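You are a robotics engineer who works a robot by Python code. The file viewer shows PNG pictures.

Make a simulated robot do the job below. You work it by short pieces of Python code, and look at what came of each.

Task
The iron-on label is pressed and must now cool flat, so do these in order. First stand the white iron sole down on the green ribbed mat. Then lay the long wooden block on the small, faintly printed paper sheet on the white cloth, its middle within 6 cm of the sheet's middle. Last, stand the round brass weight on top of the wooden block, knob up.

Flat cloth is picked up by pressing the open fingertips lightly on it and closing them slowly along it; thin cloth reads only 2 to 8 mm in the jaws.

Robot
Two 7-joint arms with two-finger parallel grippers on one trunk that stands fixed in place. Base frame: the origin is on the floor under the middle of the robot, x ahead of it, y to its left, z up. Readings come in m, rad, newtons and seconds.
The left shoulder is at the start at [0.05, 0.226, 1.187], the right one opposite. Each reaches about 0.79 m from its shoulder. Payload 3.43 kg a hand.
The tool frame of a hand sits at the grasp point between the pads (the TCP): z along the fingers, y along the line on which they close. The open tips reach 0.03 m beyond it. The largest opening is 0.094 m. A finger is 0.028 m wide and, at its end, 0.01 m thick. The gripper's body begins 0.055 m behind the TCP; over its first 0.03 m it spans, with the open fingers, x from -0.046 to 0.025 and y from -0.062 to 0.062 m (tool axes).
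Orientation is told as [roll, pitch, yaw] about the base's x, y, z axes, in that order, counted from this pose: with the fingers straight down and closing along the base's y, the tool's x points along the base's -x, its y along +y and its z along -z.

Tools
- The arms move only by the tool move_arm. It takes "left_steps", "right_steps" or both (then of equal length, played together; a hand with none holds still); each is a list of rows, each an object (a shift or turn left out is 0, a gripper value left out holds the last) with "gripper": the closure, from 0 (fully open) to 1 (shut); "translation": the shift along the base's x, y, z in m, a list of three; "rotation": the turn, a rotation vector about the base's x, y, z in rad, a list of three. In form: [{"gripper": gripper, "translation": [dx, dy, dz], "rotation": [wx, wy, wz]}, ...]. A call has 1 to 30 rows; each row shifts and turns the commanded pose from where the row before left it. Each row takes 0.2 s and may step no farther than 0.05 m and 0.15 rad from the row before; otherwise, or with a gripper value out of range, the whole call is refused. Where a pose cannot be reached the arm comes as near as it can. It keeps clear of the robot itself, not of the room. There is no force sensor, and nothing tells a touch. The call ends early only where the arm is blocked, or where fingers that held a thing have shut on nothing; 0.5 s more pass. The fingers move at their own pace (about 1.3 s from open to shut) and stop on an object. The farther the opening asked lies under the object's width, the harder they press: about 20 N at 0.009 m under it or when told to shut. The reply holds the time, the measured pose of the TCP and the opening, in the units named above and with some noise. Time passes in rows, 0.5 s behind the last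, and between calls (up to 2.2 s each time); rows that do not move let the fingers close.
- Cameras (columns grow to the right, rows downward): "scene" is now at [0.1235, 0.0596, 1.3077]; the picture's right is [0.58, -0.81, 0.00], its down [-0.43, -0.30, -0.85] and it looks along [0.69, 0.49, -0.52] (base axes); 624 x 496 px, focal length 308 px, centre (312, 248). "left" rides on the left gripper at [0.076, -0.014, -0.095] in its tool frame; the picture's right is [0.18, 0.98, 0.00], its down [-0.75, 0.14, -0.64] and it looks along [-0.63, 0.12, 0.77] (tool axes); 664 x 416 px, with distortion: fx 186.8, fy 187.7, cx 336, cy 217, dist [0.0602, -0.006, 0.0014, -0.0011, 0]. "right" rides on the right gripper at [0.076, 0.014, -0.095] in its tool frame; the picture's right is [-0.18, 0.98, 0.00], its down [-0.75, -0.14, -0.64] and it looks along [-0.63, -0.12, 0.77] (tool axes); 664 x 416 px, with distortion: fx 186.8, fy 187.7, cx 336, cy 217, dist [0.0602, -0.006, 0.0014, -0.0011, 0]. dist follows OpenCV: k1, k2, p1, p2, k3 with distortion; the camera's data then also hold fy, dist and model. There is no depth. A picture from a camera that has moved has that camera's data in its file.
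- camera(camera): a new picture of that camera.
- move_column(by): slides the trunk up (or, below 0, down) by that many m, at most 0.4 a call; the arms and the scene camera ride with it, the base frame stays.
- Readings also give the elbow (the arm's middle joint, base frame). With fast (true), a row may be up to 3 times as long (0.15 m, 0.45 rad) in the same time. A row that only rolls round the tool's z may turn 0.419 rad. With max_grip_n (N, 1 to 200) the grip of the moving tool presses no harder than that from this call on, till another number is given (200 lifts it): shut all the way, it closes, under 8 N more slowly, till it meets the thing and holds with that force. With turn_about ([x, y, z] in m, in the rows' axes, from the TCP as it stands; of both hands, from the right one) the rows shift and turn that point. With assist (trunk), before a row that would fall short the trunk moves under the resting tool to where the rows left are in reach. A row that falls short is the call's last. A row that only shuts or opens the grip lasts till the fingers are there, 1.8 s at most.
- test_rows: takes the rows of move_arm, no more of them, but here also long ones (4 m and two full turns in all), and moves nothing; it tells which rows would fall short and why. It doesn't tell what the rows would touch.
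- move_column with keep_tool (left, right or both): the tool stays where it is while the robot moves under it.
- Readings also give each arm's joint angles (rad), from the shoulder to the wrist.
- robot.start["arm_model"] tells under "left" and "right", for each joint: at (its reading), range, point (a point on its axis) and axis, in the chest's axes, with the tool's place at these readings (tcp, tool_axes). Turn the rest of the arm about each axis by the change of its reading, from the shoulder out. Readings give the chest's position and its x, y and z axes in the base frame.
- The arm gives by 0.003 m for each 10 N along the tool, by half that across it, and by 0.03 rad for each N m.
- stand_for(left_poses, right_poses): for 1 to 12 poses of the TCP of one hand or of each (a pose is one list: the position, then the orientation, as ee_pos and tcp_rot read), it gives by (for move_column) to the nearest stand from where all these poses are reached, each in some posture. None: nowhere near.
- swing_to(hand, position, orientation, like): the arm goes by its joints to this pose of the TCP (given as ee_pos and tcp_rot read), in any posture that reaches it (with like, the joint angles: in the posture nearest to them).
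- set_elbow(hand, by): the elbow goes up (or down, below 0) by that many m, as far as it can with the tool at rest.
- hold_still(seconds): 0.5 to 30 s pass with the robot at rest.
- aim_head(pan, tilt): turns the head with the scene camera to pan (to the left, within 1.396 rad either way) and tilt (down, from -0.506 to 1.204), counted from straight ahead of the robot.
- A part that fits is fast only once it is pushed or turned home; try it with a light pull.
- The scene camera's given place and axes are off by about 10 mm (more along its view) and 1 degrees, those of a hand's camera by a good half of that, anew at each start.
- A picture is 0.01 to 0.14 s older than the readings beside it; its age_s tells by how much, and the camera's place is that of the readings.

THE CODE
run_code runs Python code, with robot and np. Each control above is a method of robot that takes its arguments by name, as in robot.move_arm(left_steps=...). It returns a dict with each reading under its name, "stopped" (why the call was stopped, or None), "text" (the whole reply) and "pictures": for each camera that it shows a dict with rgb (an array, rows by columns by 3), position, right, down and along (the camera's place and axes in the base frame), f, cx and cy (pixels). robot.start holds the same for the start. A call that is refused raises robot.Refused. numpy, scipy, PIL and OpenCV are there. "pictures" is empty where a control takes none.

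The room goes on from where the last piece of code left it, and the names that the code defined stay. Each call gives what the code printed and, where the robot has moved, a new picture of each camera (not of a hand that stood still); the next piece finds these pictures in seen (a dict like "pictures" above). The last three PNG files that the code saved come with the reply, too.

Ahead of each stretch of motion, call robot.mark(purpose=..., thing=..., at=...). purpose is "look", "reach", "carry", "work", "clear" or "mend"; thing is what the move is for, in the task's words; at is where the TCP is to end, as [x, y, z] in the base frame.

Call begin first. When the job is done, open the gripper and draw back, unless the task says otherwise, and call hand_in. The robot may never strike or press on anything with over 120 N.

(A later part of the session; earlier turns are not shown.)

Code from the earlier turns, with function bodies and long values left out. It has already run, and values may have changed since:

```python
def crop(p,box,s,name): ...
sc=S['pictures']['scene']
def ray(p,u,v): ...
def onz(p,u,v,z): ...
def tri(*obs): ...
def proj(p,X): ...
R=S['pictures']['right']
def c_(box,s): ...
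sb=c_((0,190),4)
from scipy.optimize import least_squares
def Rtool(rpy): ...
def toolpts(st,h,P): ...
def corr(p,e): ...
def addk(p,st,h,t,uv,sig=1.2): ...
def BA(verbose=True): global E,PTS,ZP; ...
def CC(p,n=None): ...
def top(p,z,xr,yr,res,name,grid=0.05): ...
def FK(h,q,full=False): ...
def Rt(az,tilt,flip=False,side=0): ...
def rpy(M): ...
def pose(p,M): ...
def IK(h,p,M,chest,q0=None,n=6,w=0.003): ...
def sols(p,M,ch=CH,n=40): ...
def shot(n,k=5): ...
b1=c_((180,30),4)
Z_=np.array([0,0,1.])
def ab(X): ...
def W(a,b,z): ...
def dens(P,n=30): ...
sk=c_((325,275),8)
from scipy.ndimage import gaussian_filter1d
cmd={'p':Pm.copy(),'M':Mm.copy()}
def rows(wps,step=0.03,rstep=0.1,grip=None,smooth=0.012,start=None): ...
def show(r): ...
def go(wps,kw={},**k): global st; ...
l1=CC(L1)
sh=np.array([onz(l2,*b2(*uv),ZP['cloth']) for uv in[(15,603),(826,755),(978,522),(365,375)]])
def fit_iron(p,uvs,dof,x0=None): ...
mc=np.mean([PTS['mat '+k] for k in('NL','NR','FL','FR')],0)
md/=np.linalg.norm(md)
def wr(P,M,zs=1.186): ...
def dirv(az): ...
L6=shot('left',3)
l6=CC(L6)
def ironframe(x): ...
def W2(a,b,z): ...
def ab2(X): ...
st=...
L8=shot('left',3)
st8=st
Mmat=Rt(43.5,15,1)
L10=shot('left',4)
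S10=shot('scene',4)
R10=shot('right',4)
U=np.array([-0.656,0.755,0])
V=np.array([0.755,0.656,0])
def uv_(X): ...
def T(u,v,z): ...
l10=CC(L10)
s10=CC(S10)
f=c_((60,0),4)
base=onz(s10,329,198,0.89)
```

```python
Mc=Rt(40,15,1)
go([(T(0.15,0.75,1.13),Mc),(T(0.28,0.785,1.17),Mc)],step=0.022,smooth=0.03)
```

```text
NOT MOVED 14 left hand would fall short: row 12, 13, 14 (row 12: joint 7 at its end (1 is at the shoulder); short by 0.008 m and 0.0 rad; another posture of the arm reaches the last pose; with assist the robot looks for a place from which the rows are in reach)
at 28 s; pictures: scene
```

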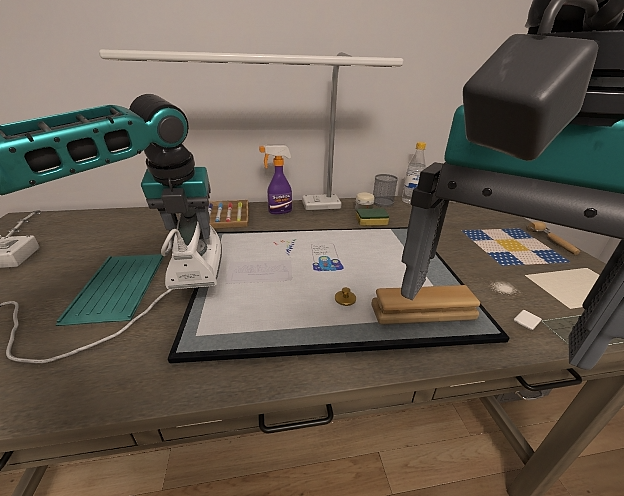

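```python
Mc=Rt(45,15,1)
go([(T(0.15,0.75,1.13),Mc),(T(0.27,0.765,1.165),Mc)],step=0.022,smooth=0.03)
L11=shot('left',3);S11=shot('scene',3)
crop(S11,(0,110,250,380),4,'a.png')
```

```text
13 rows
stopped None
{'t': 30.9, 'left_ee_pos': [0.3997, 0.705, 1.1666], 'left_tcp_rot': [0.001, 0.263, -2.354], 'left_grip_width': 0.0454, 'left_joint angles': [1.897, 1.272, -1.316, 0.777, 1.152, -1.773, -2.941], 'left_elbow': [0.1496, 0.5105, 1.2253], 'chest position': [-0.0004, 0.0007, 1.1868]}
err [-0.0008 -0.0007  0.0016] [ 0.    -0.002  0.002]
at 31 s; pictures: scene, left, a.png
```

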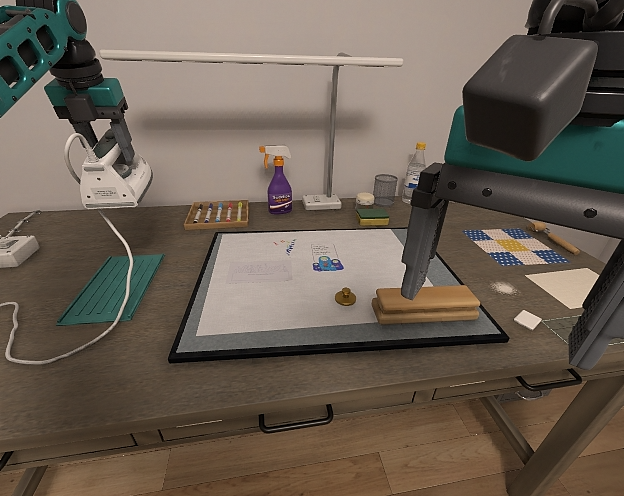

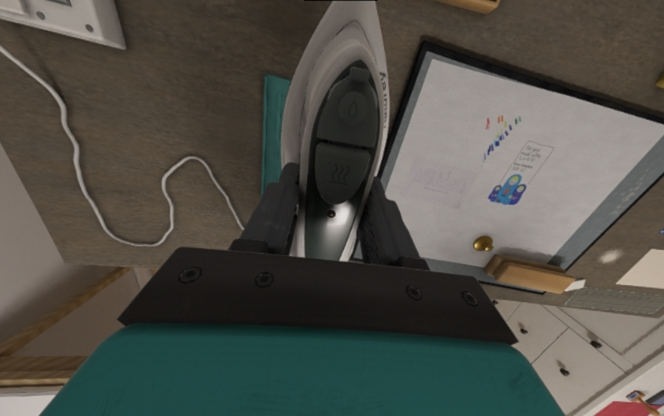

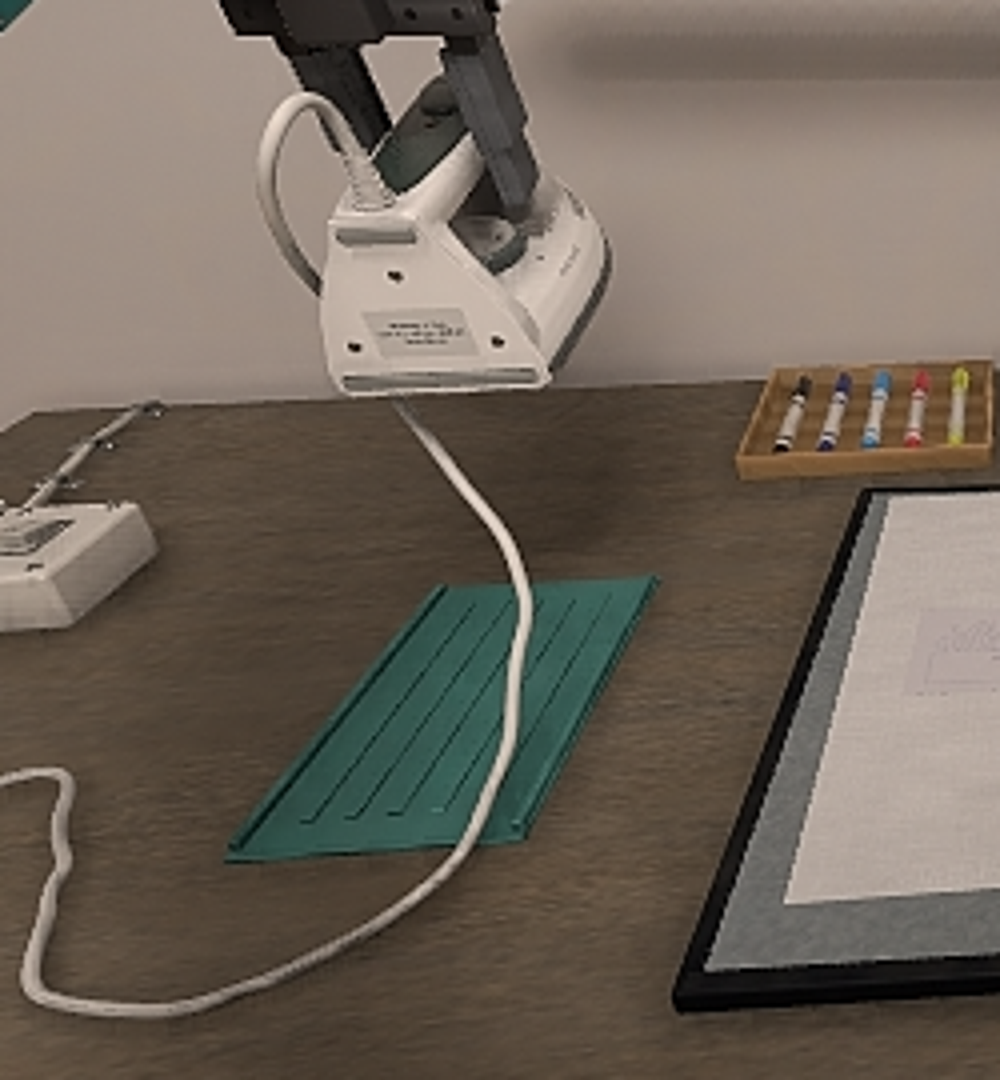

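```python
S11=shot('scene',6)
robot.mark(purpose='look',thing='green ribbed mat',at=cmd['p'].tolist())
r=robot.aim_head(pan=1.2,tilt=0.552)
S12=shot('scene',6);print(S11['position'],S12['position'])
crop(S12,(180,110,430,380),4,'a.png')
```

```text
[0.124  0.0603 1.3083] [0.0777 0.0964 1.3083]
at 32 s; pictures: scene, a.png
```

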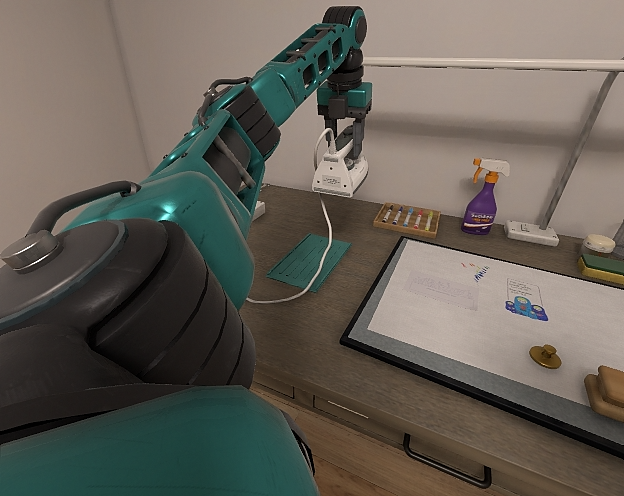

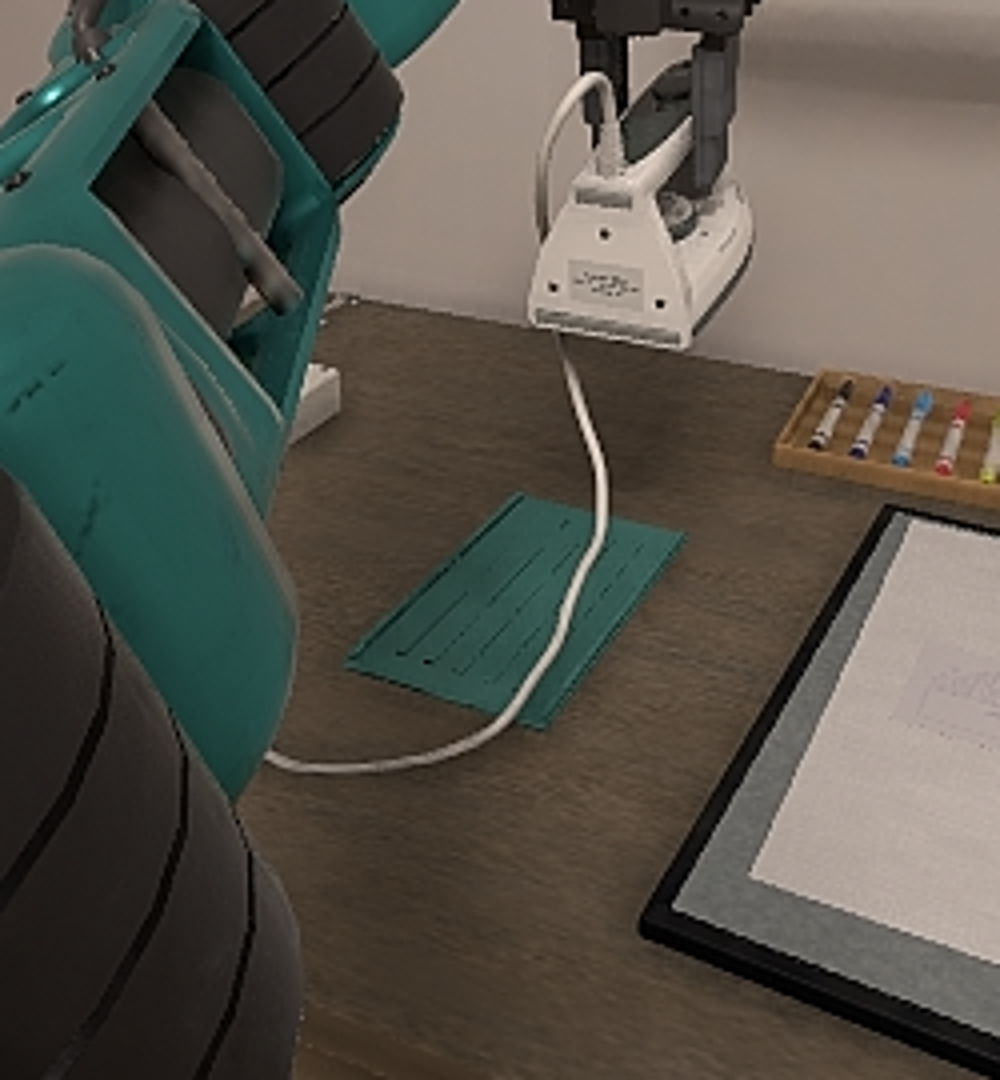

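```python
from scipy.ndimage import map_coordinates
f=c_((0,110),4);g=c_((180,110),4)
s11=CC(S11);s12=CC(S12)
# trim the second view on fixed corners
ref=[(f(226,861),g(343,666),.86),(f(524,840),g(540,731),.86),(f(657,576),g(686,533),.863),(f(785,903),g(750,877),.875),(f(706,970),g(671,908),.875),(f(890,499),g(911,518),.875)]
Xr=[onz(s11,*a,z) for a,b,z in ref]
s=least_squares(lambda e:np.concatenate([proj(corr(s12,np.r_[0,0,0,e]),X)[0]-b for X,(a,b,z) in zip(Xr,ref)]),np.zeros(3));print(s.x,s.fun.round(2));s12=corr(s12,np.r_[0,0,0,s.x])
def refine(p,P):
    P=dens(P,12);P=gaussian_filter1d(P,3,axis=0,mode='nearest');im=np.asarray(p['rgb'])[...,0].astype(float)
    for it in range(2):
        t=np.gradient(P,axis=0);t/=np.linalg.norm(t,axis=1)[:,None]+1e-9;n=t[:,::-1]*[1,-1];o=np.linspace(-4,4,33);Q=[]
        for a,b in zip(P,n):
            q=a+o[:,None]*b;v=map_coordinates(im,[q[:,1],q[:,0]],order=1);bg=np.where(o<0,v[:3].mean(),v[-3:].mean());w=np.clip((v-bg)/(v.max()-bg+1e-6)-0.25,0,0.4);Q.append(a+b*(w@o)/(w.sum()+1e-9))
        P=gaussian_filter1d(np.array(Q),2,axis=0,mode='nearest')
    return P
A1=refine(S11,[f(*p) for p in[(400,405),(450,470),(505,540),(526,610),(515,680),(508,750),(480,820),(440,880),(380,925),(280,975),(170,1010)]])
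A2=refine(S12,[g(*p) for p in[(558,340),(580,405),(600,470),(600,540),(575,590),(555,645),(520,700),(480,737),(420,760),(340,770),(280,762)]])
A1d=dens(A1,6)
for q in A2[3::6]:
    b=min((tri((s12,*q),(s11,*a)) for a in A1d[::2]),key=lambda t:t[1][0]+ (1 if not 0.8<t[0][2]<1.3 else 0));print(uv_(b[0]),b[1][0])
scr={}
for k,a,b in[('screwT',(394,275),(604,233)),('screwL',(355,347),(553,287)),('screwR',(497,342),(659,303)),('cordtop',(305,100),(595,80)),('cordL',(266,180),(544,160))]:
    X=tri((s11,*f(*a)),(s12,*g(*b)));print(k,uv_(X[0]),X[1]);scr[k]=X[0]
```

```text
[-0.00162614  0.00183187  0.00179109] [-0.32 -0.04  0.92 -0.21 -0.18  0.2  -0.2  -0.35  0.22 -0.13 -0.36  0.56]
[0.303 0.732 1.035] 0.0002
[0.294 0.73  1.019] 0.0001
[0.283 0.721 1.005] 0.0003
[0.274 0.717 0.988] 0.0001
[0.268 0.713 0.97 ] 0.0001
[0.262 0.702 0.954] 0.0002
[0.263 0.693 0.94 ] 0.0001
[0.267 0.685 0.926] 0.0003
[0.268 0.675 0.913] 0.0003
[0.265 0.658 0.904] 0.0
[0.268 0.647 0.892] 0.0002
[0.27  0.629 0.884] 0.0001
[0.27  0.609 0.88 ] 0.0001
[0.274 0.594 0.876] 0.0
[0.283 0.58  0.873] 0.0
[0.296 0.57  0.868] 0.0001
[0.312 0.56  0.863] 0.0001
[0.34  0.563 0.846] 0.0001
[0.356 0.553 0.848] 0.0
[0.396 0.578 0.813] 0.0
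screwT [0.261 0.682 1.126] [0.0001, 0.0001]
screwL [0.292 0.69  1.092] [0.0, 0.0]
screwR [0.235 0.695 1.092] [0.0003, 0.0003]
cordtop [0.262 0.664 1.2  ] [0.0002, 0.0002]
cordL [0.278 0.649 1.17 ] [0.004, 0.004]
at 32 s; pictures: none, as the robot has not moved
```

```python
Pmat=mc-md*0.004;Pmat[2]=0.951
robot.mark(purpose='carry',thing='white iron',at=Pmat.tolist())
ok=go([(T(0.40,0.645,1.165),Rt(62,15,1)),(T(0.485,0.608,1.10),Rt(70,15,1)),(T(0.515,0.602,1.02),Rt(72,15,1))],step=0.024,smooth=0.03)
if ok:
    L13=shot('left',3);S13=shot('scene',3);crop(S13,(180,150,430,380),4,'a.png')
```

```text
18 rows
stopped None
{'t': 36.2, 'left_ee_pos': [0.1154, 0.7849, 1.0217], 'left_tcp_rot': [0.005, 0.26, -1.89], 'left_grip_width': 0.0454, 'left_joint angles': [1.77, 2.063, -1.536, 1.21, 1.314, -1.491, -2.763], 'left_elbow': [-0.0729, 0.5028, 1.1632], 'chest position': [-0.0001, 0.0013, 1.1865]}
err [-0.0013  0.0012  0.0017] [-0.003 -0.004 -0.006]
at 36 s; pictures: scene, left, a.png
```

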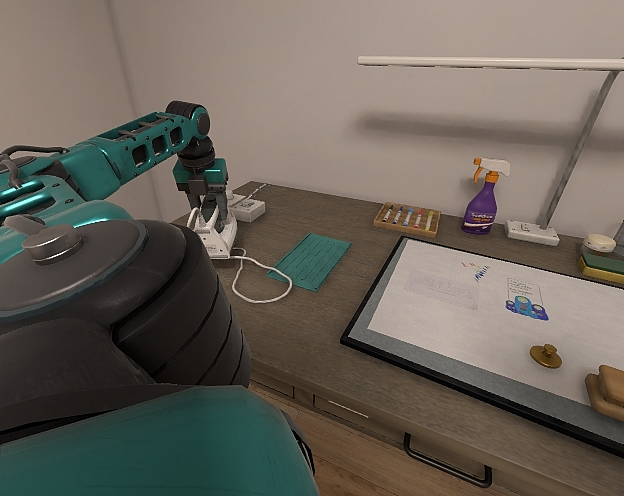

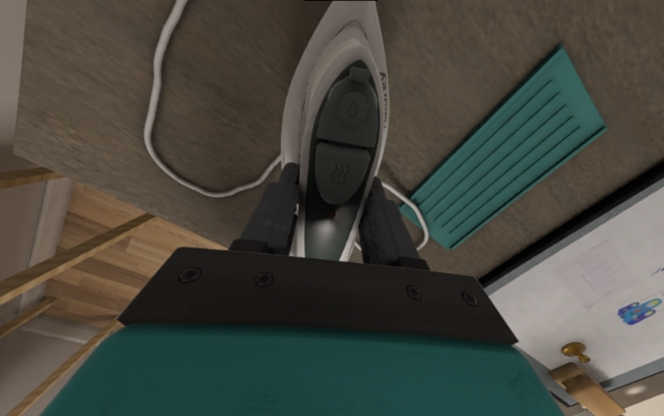

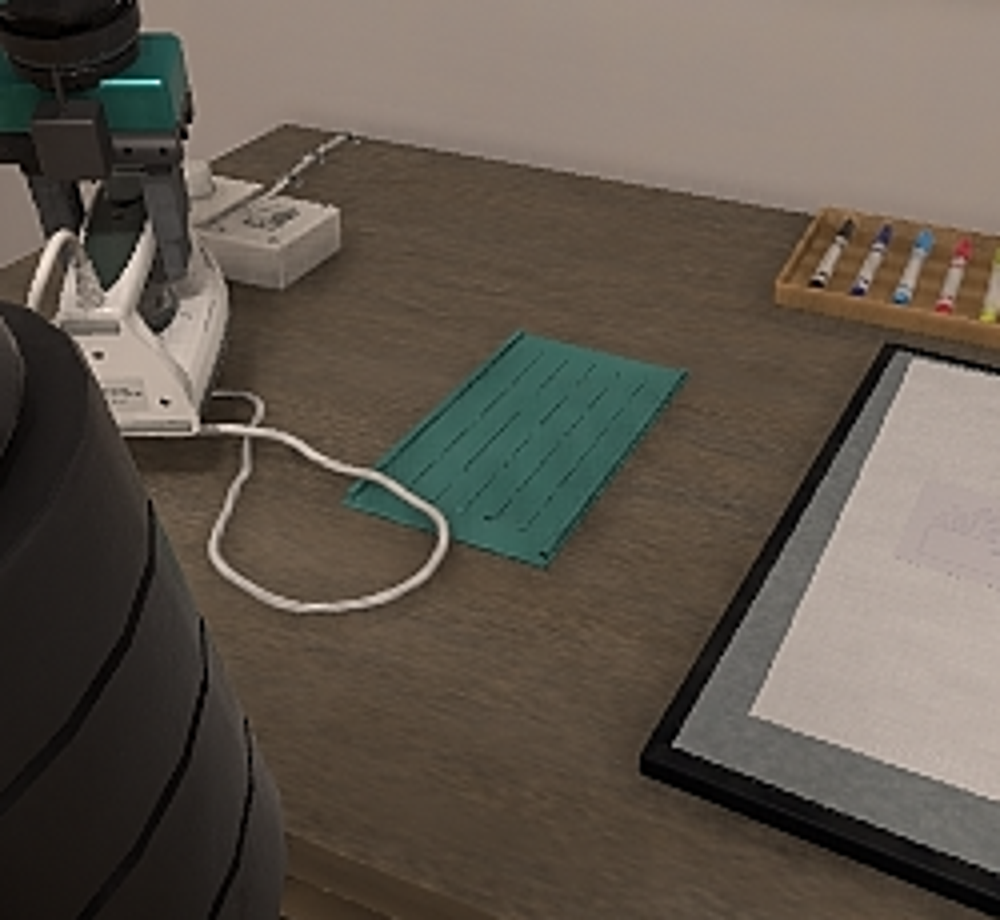

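```python
trim=s.x.copy()
l13=CC(L13);s13=corr(CC(S13),np.r_[0,0,0,trim]);g=c_((180,150),4)
crop(L13,(330,150,480,270),7,'a.png')
Bs=dens([g(*p) for p in[(200,428),(250,433),(285,437),(330,465),(380,480),(420,505),(444,530),(435,565),(400,592),(350,605),(300,608),(250,590),(215,555)]],15)
for q in[(384,185),(395,192),(407,201),(417,212),(424,225),(427,237),(421,246)]:
    o=sorted((tri((l13,*q),(s13,*a)) for a in Bs),key=lambda t:t[1][0]+ (1 if not 0.85<t[0][2]<1.0 else 0));print([(uv_(b[0]),b[1][0]) for b in o[:3]])
print('mat',uv_(onz(l13,400,208,.86)),uv_(onz(l13,449,252,.86)),uv_(onz(l13,606,128,.86)),uv_(onz(l13,562,45,.863)))
for k,p in[('screwT',(98,356)),('screwR',(165,402)),('heelR',(200,434))]:
    print(k,[uv_(onz(s13,*g(*p),z)) for z in(0.92,0.945,0.98)])
```

```text
[(array([0.443, 0.635, 0.884]), 0.0002), (array([0.444, 0.635, 0.885]), 0.0005), (array([0.442, 0.636, 0.884]), 0.0008)]
[(array([0.419, 0.638, 0.875]), 0.0001), (array([0.418, 0.638, 0.874]), 0.0004), (array([0.421, 0.637, 0.877]), 0.0007)]
[(array([0.393, 0.64 , 0.872]), 0.0003), (array([0.392, 0.641, 0.871]), 0.0004), (array([0.394, 0.639, 0.873]), 0.0011)]
[(array([0.366, 0.638, 0.871]), 0.0), (array([0.365, 0.639, 0.87 ]), 0.0004), (array([0.367, 0.638, 0.872]), 0.0005)]
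[(array([0.336, 0.631, 0.867]), 0.0), (array([0.337, 0.631, 0.868]), 0.0001), (array([0.326, 0.63 , 0.855]), 0.0001)]
[(array([0.317, 0.619, 0.87 ]), 0.001), (array([0.317, 0.619, 0.87 ]), 0.001), (array([0.318, 0.619, 0.871]), 0.0011)]
[(array([0.333, 0.606, 0.895]), 0.0001), (array([0.311, 0.602, 0.871]), 0.0002), (array([0.334, 0.606, 0.896]), 0.0003)]
mat [0.385 0.625 0.86 ] [0.251 0.625 0.86 ] [0.263 0.87  0.86 ] [0.398 0.863 0.863]
screwT [array([0.562, 0.61 , 0.92 ]), array([0.526, 0.579, 0.945]), array([0.475, 0.534, 0.98 ])]
screwR [array([0.488, 0.588, 0.92 ]), array([0.457, 0.558, 0.945]), array([0.414, 0.516, 0.98 ])]
heelR [array([0.448, 0.571, 0.92 ]), array([0.419, 0.542, 0.945]), array([0.38 , 0.501, 0.98 ])]
at 36 s; pictures: a.png
```

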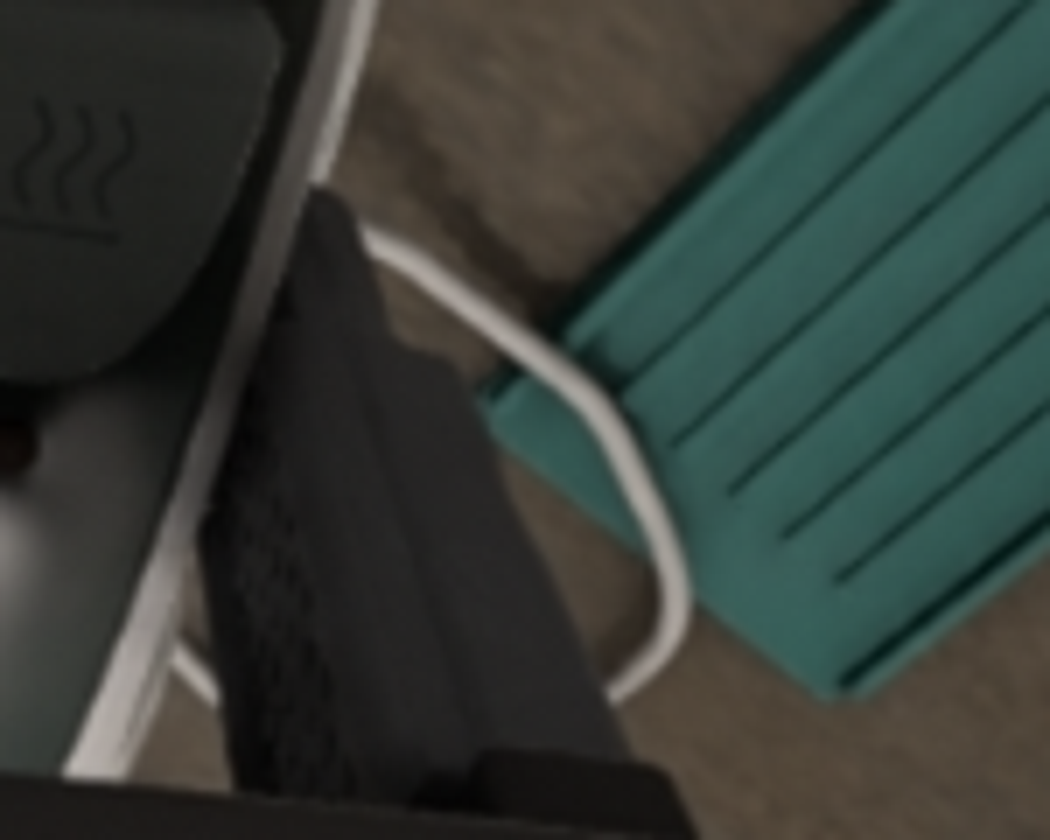

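```python
ok=go([(T(0.36,0.615,1.015),Rt(54,15,1)),(T(0.328,0.742,1.005),Rt(43.5,15,1))],step=0.022,smooth=0.025)
if ok:
    L14=shot('left',3);S14=shot('scene',3);crop(S14,(220,170,400,330),6,'a.png')
```

```text
15 rows
stopped None
{'t': 39.6, 'left_ee_pos': [0.3435, 0.7357, 1.0043], 'left_tcp_rot': [-0.004, 0.259, -2.386], 'left_grip_width': 0.0454, 'left_joint angles': [1.749, 1.576, -1.74, 1.025, 1.508, -1.325, -2.93], 'left_elbow': [0.0675, 0.5293, 1.1895], 'chest position': [0.001, 0.0008, 1.187]}
err [-0.0015  0.0013 -0.0007] [ 0.001  0.005 -0.003]
at 40 s; pictures: scene, left, a.png
```

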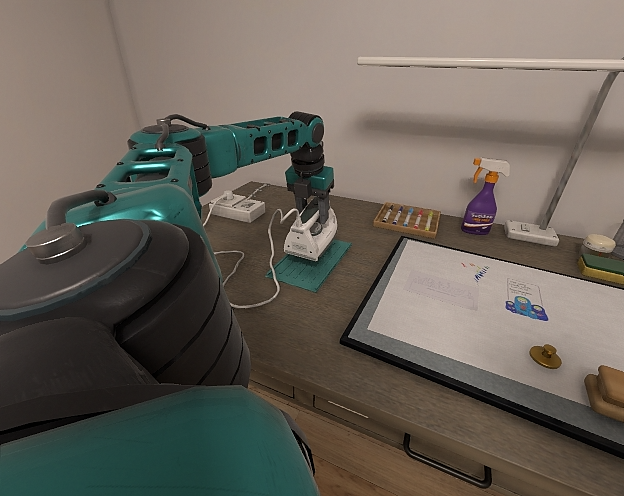

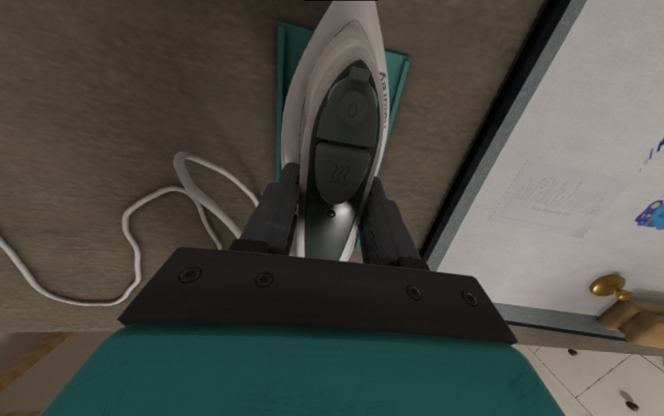

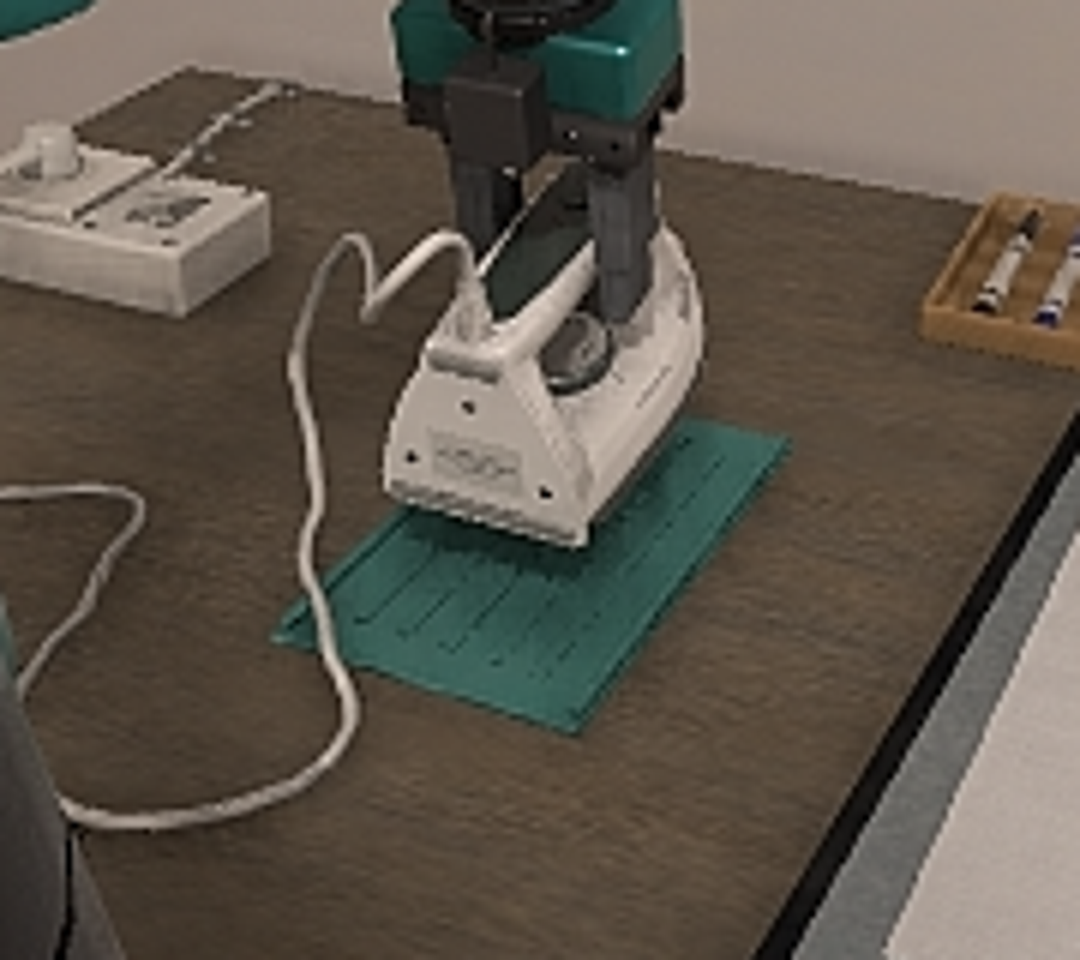

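```python
l14=CC(L14);l8=CC(L8)
crop(L14,(250,0,430,270),4,'a.png')
print([uv_(onz(l14,*p,0.865)) for p in[(278,21),(411,55),(275,170),(361,250)]])
tip=onz(l8,349,24.5,0.89);tl=Rtool(st8['left_tcp_rot']).T@(tip-st8['left_ee_pos'])
print('tip when flat',uv_(np.array(st['left_ee_pos'])+Rtool(st['left_tcp_rot'])@tl),'tcp',uv_(np.array(st['left_ee_pos'])))
```

```text
[array([0.398, 0.865, 0.865]), array([0.265, 0.871, 0.865]), array([0.393, 0.728, 0.865]), array([0.251, 0.627, 0.865])]
tip when flat [0.335 0.854 0.932] tcp [0.33  0.742 1.004]
at 40 s; pictures: a.png
```

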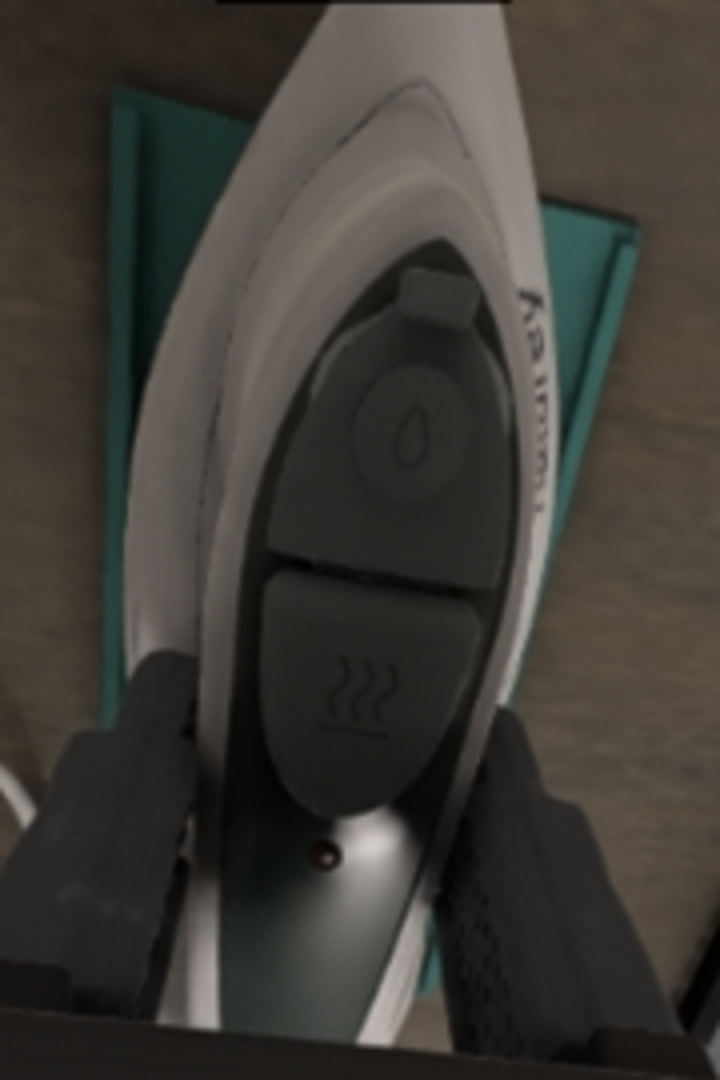

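```python
Pmat=T(0.3265,0.741,0.951)
robot.mark(purpose='carry',thing='white iron',at=Pmat.tolist())
ok=go([(T(0.326,0.721,0.971),Mmat),(Pmat,Mmat)],step=0.011,smooth=0.004)
if ok:
    L15=shot('left',3);S15=shot('scene',3);crop(S15,(220,170,400,330),6,'a.png');crop(L15,(220,0,480,280),4,'b.png')
```

```text
9 rows
stopped None
{'t': 41.8, 'left_ee_pos': [0.3466, 0.7339, 0.955], 'left_tcp_rot': [0.004, 0.265, -2.386], 'left_grip_width': 0.0454, 'left_joint angles': [1.639, 1.555, -1.829, 1.004, 1.621, -1.152, -2.929], 'left_elbow': [0.0751, 0.5278, 1.1823], 'chest position': [0.0007, 0.0004, 1.1871]}
err [0.0013 0.0013 0.004 ] [-0.001 -0.005 -0.005]
at 42 s; pictures: scene, left, a.png, b.png
```

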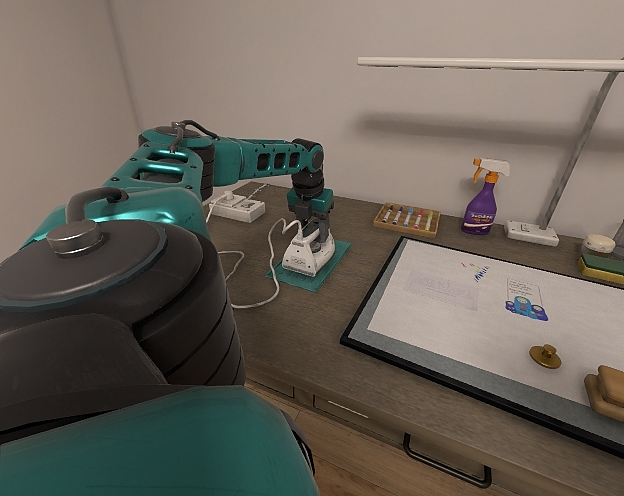

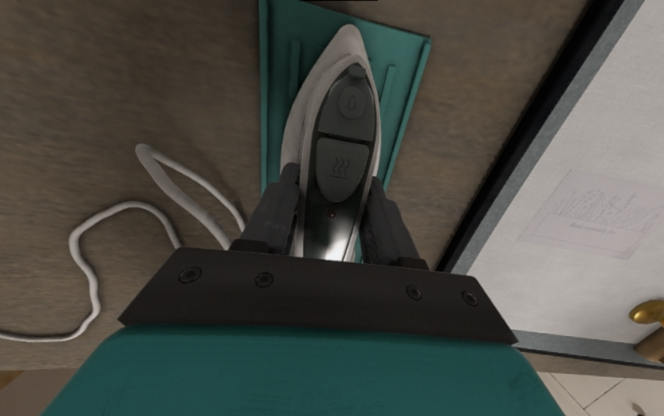

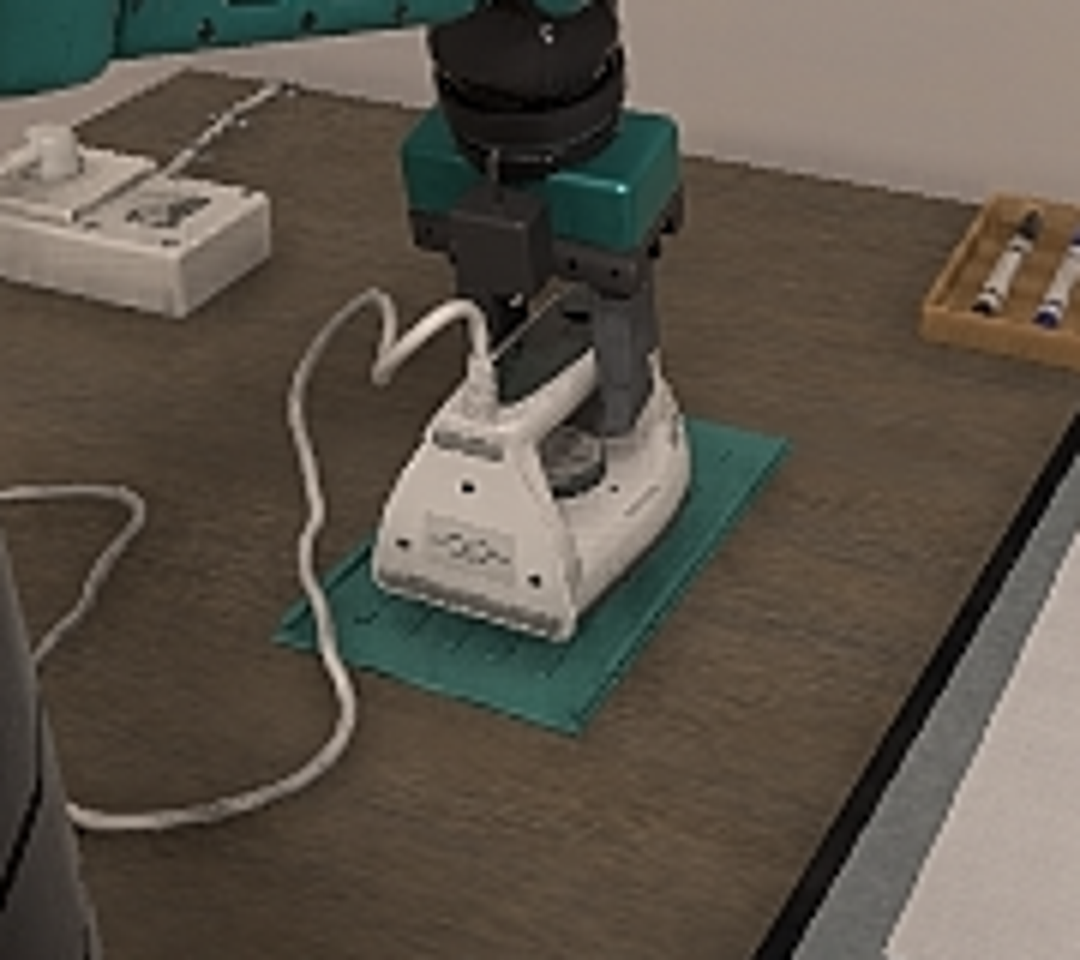

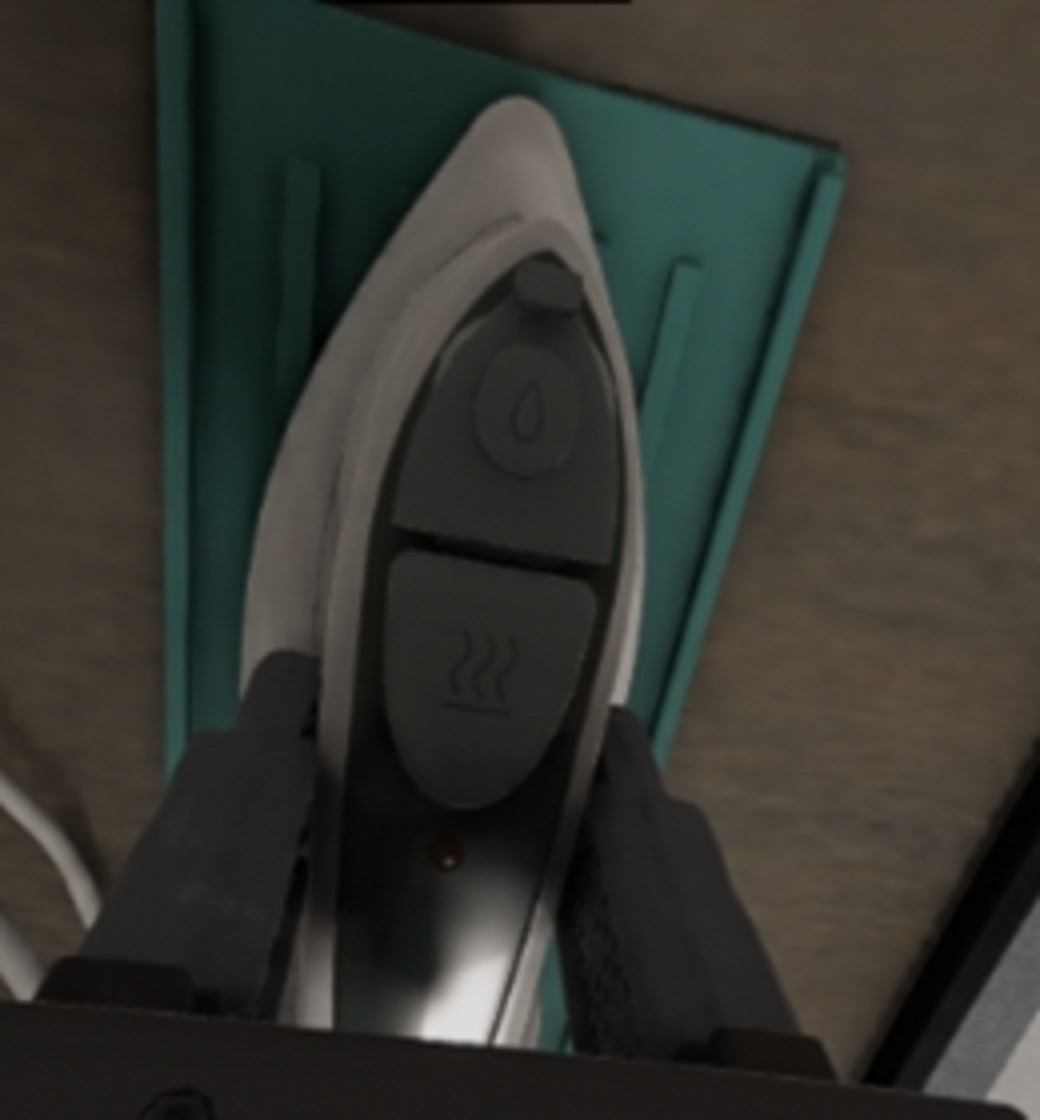

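```python
crop(L6,(470,220,664,416),5,'a.png');crop(L10,(470,200,664,320),6,'b.png');crop(S10,(325,275,490,335),8,'c.png')
```

```text
at 42 s; pictures: a.png, b.png, c.png
```

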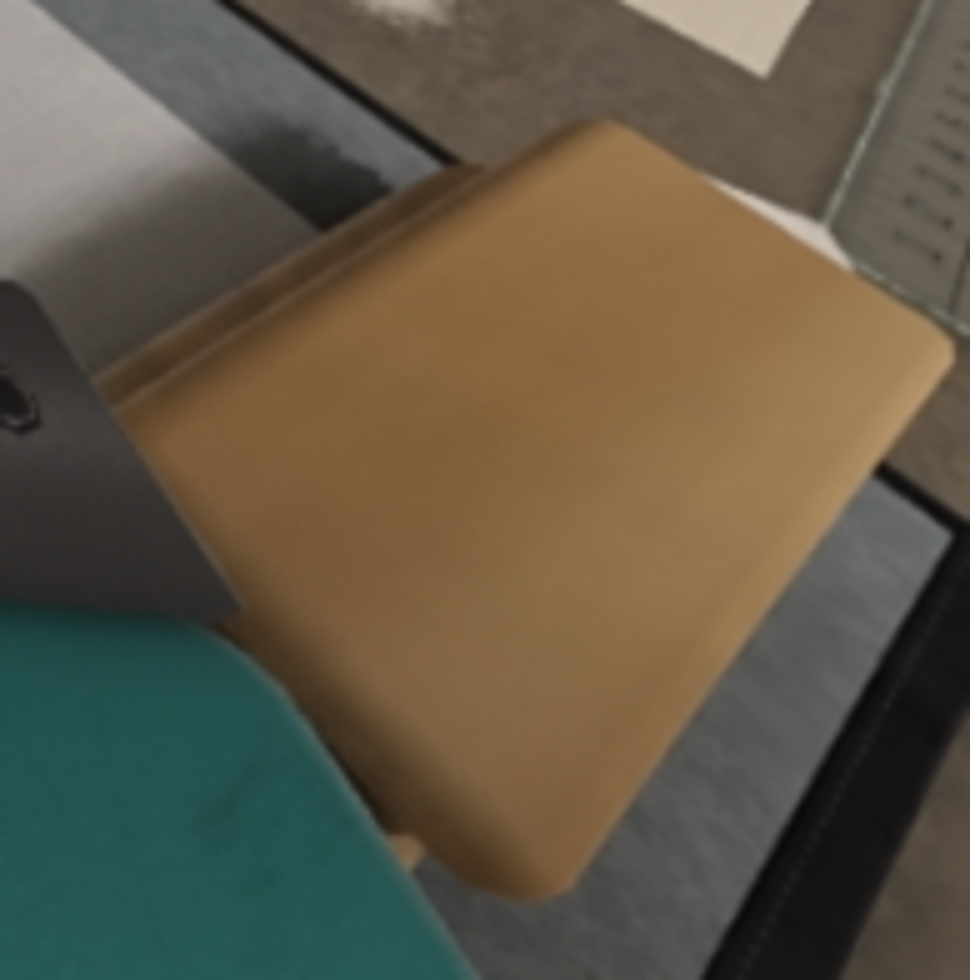

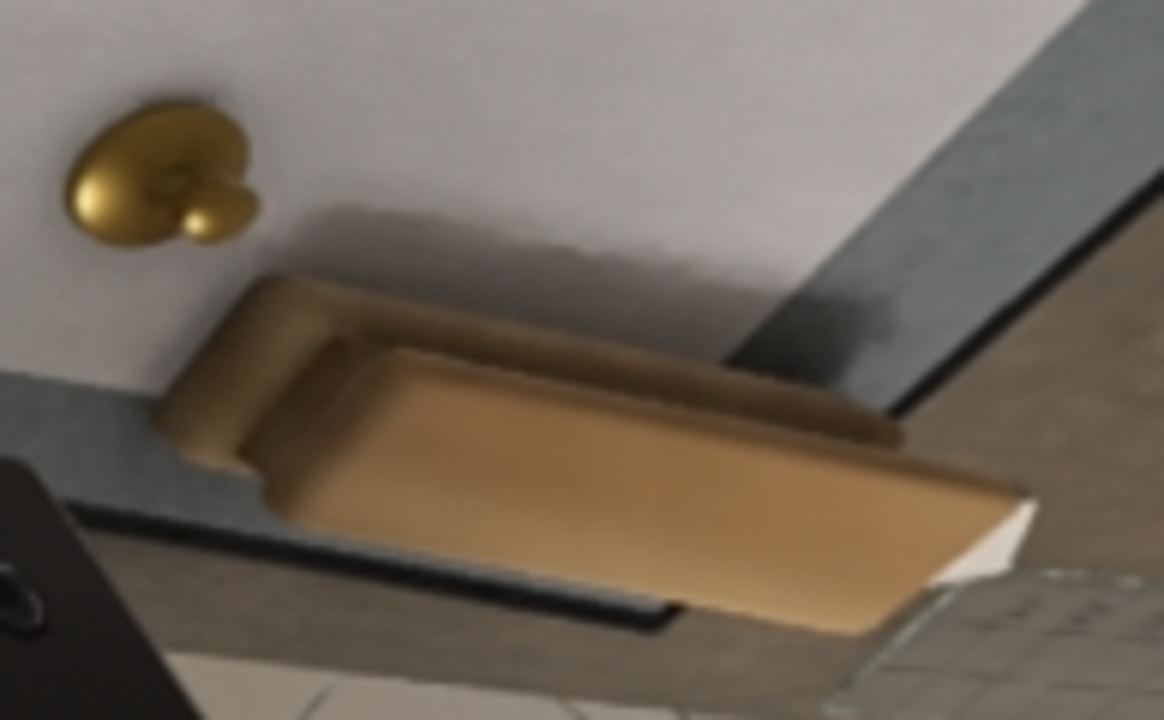

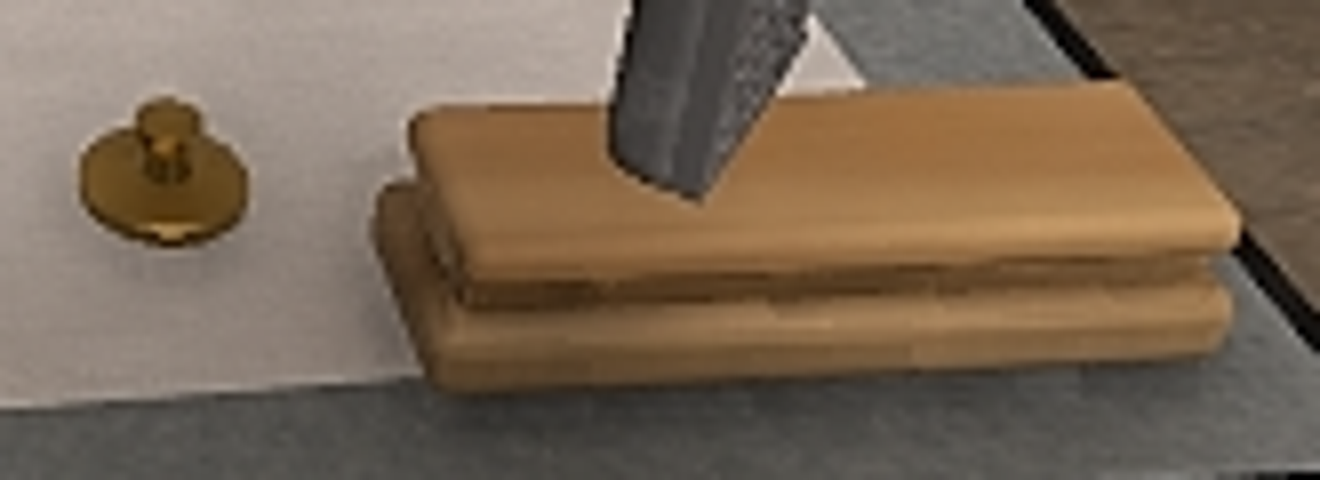

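```python
f=c_((470,220),5);g=c_((470,200),6);c=CC(sc)
cor={}
for k,o in{'FR':[(c,*sk(1126,82)),(l1,522,280),(l6,*f(606,119)),(l10,*g(1030,497))],'NR':[(c,*sk(1240,215)),(l1,527.5,322.5),(l6,*f(956,345)),(l10,*g(862,636))],'NL':[(c,*sk(475,255)),(l6,*f(550,900)),(l10,*g(285,520))],'FL':[(c,*sk(415,108)),(l10,*g(375,355))],'bNL':[(c,*sk(440,390)),(l10,*g(152,415))],'bFL':[(c,*sk(373,238)),(l10,*g(262,275))],'knob':[(c,*sk(168,122)),(l1,*b1(711,843)),(l10,*g(221,213))],'disc':[(c,*sk(164,185)),(l1,*b1(696,853)),(l10,*g(157,173))]}.items():
    X=tri(*o);cor[k]=X[0];print(k,X[0],uv_(X[0]),X[1])
bc=np.mean([cor[k] for k in('FR','NR','NL','FL')],0);bd=cor['FR']+cor['NR']-cor['FL']-cor['NL'];print(bc,np.degrees(np.arctan2(bd[1],bd[0])))
sd=sh[1]+sh[2]-sh[0]-sh[3];print(sh.mean(0),np.degrees(np.arctan2(sd[1],sd[0])))
Mb=Rt(-49.5,18);Gb=np.array([bc[0],bc[1],0.914]);Ps=np.array([0.565,0.508,0.914])
wpb=[(cmd['p']+[-0.005,-0.005,0.085],Rt(44,15,1)),(np.array([0.45,0.56,1.06]),Rt(72,14,1)),(Gb+[-0.012,0.014,0.085],Mb)]
print(robot.test_rows(left_steps=rows(wpb+[(Gb,Mb),(Gb+[0,0,.08],Mb),(Ps+[0,0,.06],Rt(-48.5,18)),(Ps,Rt(-48.5,18))],step=0.07,rstep=0.2))['text'])
```

```text
FR [0.7395 0.0919 0.918 ] [-0.416  0.619  0.918] [0.0012, 0.0005, 0.0025, 0.0016]
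NR [0.6973 0.0581 0.919 ] [-0.414  0.565  0.919] [0.0005, 0.001, 0.002, 0.0013]
NL [0.5757 0.1988 0.9176] [-0.228  0.565  0.918] [0.0009, 0.0024, 0.0017]
FL [0.6161 0.2358 0.9126] [-0.226  0.62   0.913] [0.0045, 0.0045]
bNL [0.5746 0.2014 0.8744] [-0.225  0.566  0.874] [0.0003, 0.0003]
bFL [0.6146 0.2385 0.8754] [-0.223  0.62   0.875] [0.0007, 0.0007]
knob [0.5992 0.2924 0.8969] [-0.172  0.644  0.897] [0.0007, 0.0009, 0.0003]
disc [0.599  0.292  0.8759] [-0.172  0.644  0.876] [0.0004, 0.0007, 0.0007]
[0.65715 0.14615 0.9168 ] -49.27624330116966
[0.5652284  0.50804287 0.87497331] -48.387402836888526
every row is in reach
at 42 s; pictures: scene
```

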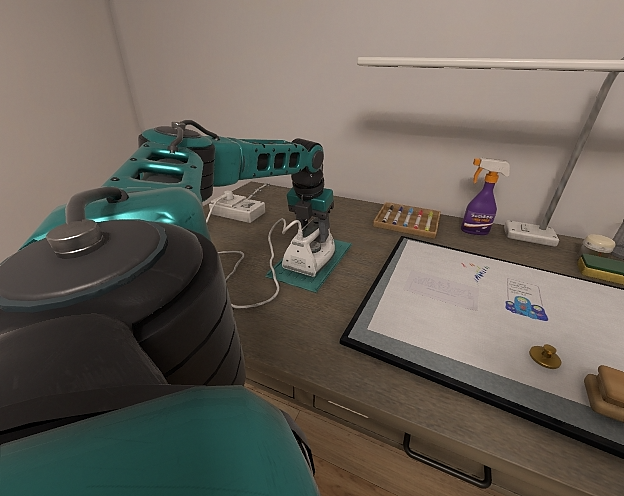

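```python
up=cmd['p']+[-0.004,-0.004,0.09]
robot.mark(purpose='clear',thing='white iron',at=up.tolist())
rw=[{'gripper':0.3}]+rows([(up,Rt(46,15,1))],step=0.035)
st=robot.move_arm(left_steps=rw);cmd['p'],cmd['M']=up,Rt(46,15,1);show(st)
if st['stopped'] is None:
    robot.mark(purpose='reach',thing='long wooden block',at=Gb.tolist())
    go([(np.array([0.44,0.60,1.06]),Rt(68,13,1)),(Gb+[-0.012,0.014,0.08],Mb)],step=0.045,rstep=0.13,grip=0.08,smooth=0.04)
    L16=shot('left',3);crop(L16,(180,0,480,280),4,'a.png')
```

```text
stopped None
{'t': 44.5, 'left_ee_pos': [0.3398, 0.7288, 1.0396], 'left_tcp_rot': [-0.002, 0.266, -2.34], 'left_grip_width': 0.0652, 'left_joint angles': [1.759, 1.599, -1.618, 1.084, 1.424, -1.44, -2.855], 'left_elbow': [0.0639, 0.5295, 1.1862], 'chest position': [-0.0006, -0.0006, 1.1873]}
err [-0.0015  0.0002 -0.0014] [ 0.004 -0.002 -0.001]
17 rows
stopped None
{'t': 48.5, 'left_ee_pos': [0.6451, 0.1606, 0.9927], 'left_tcp_rot': [0.0, -0.311, -0.87], 'left_grip_width': 0.0863, 'left_joint angles': [1.546, 0.394, -1.58, 0.873, 1.688, -1.255, -0.412], 'left_elbow': [0.3368, 0.3238, 1.1848], 'chest position': [0.0004, 0.0004, 1.19]}
err [-0.      0.0004 -0.0013] [ 0.002  0.002 -0.006]
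at 48 s; pictures: scene, left, a.png
```

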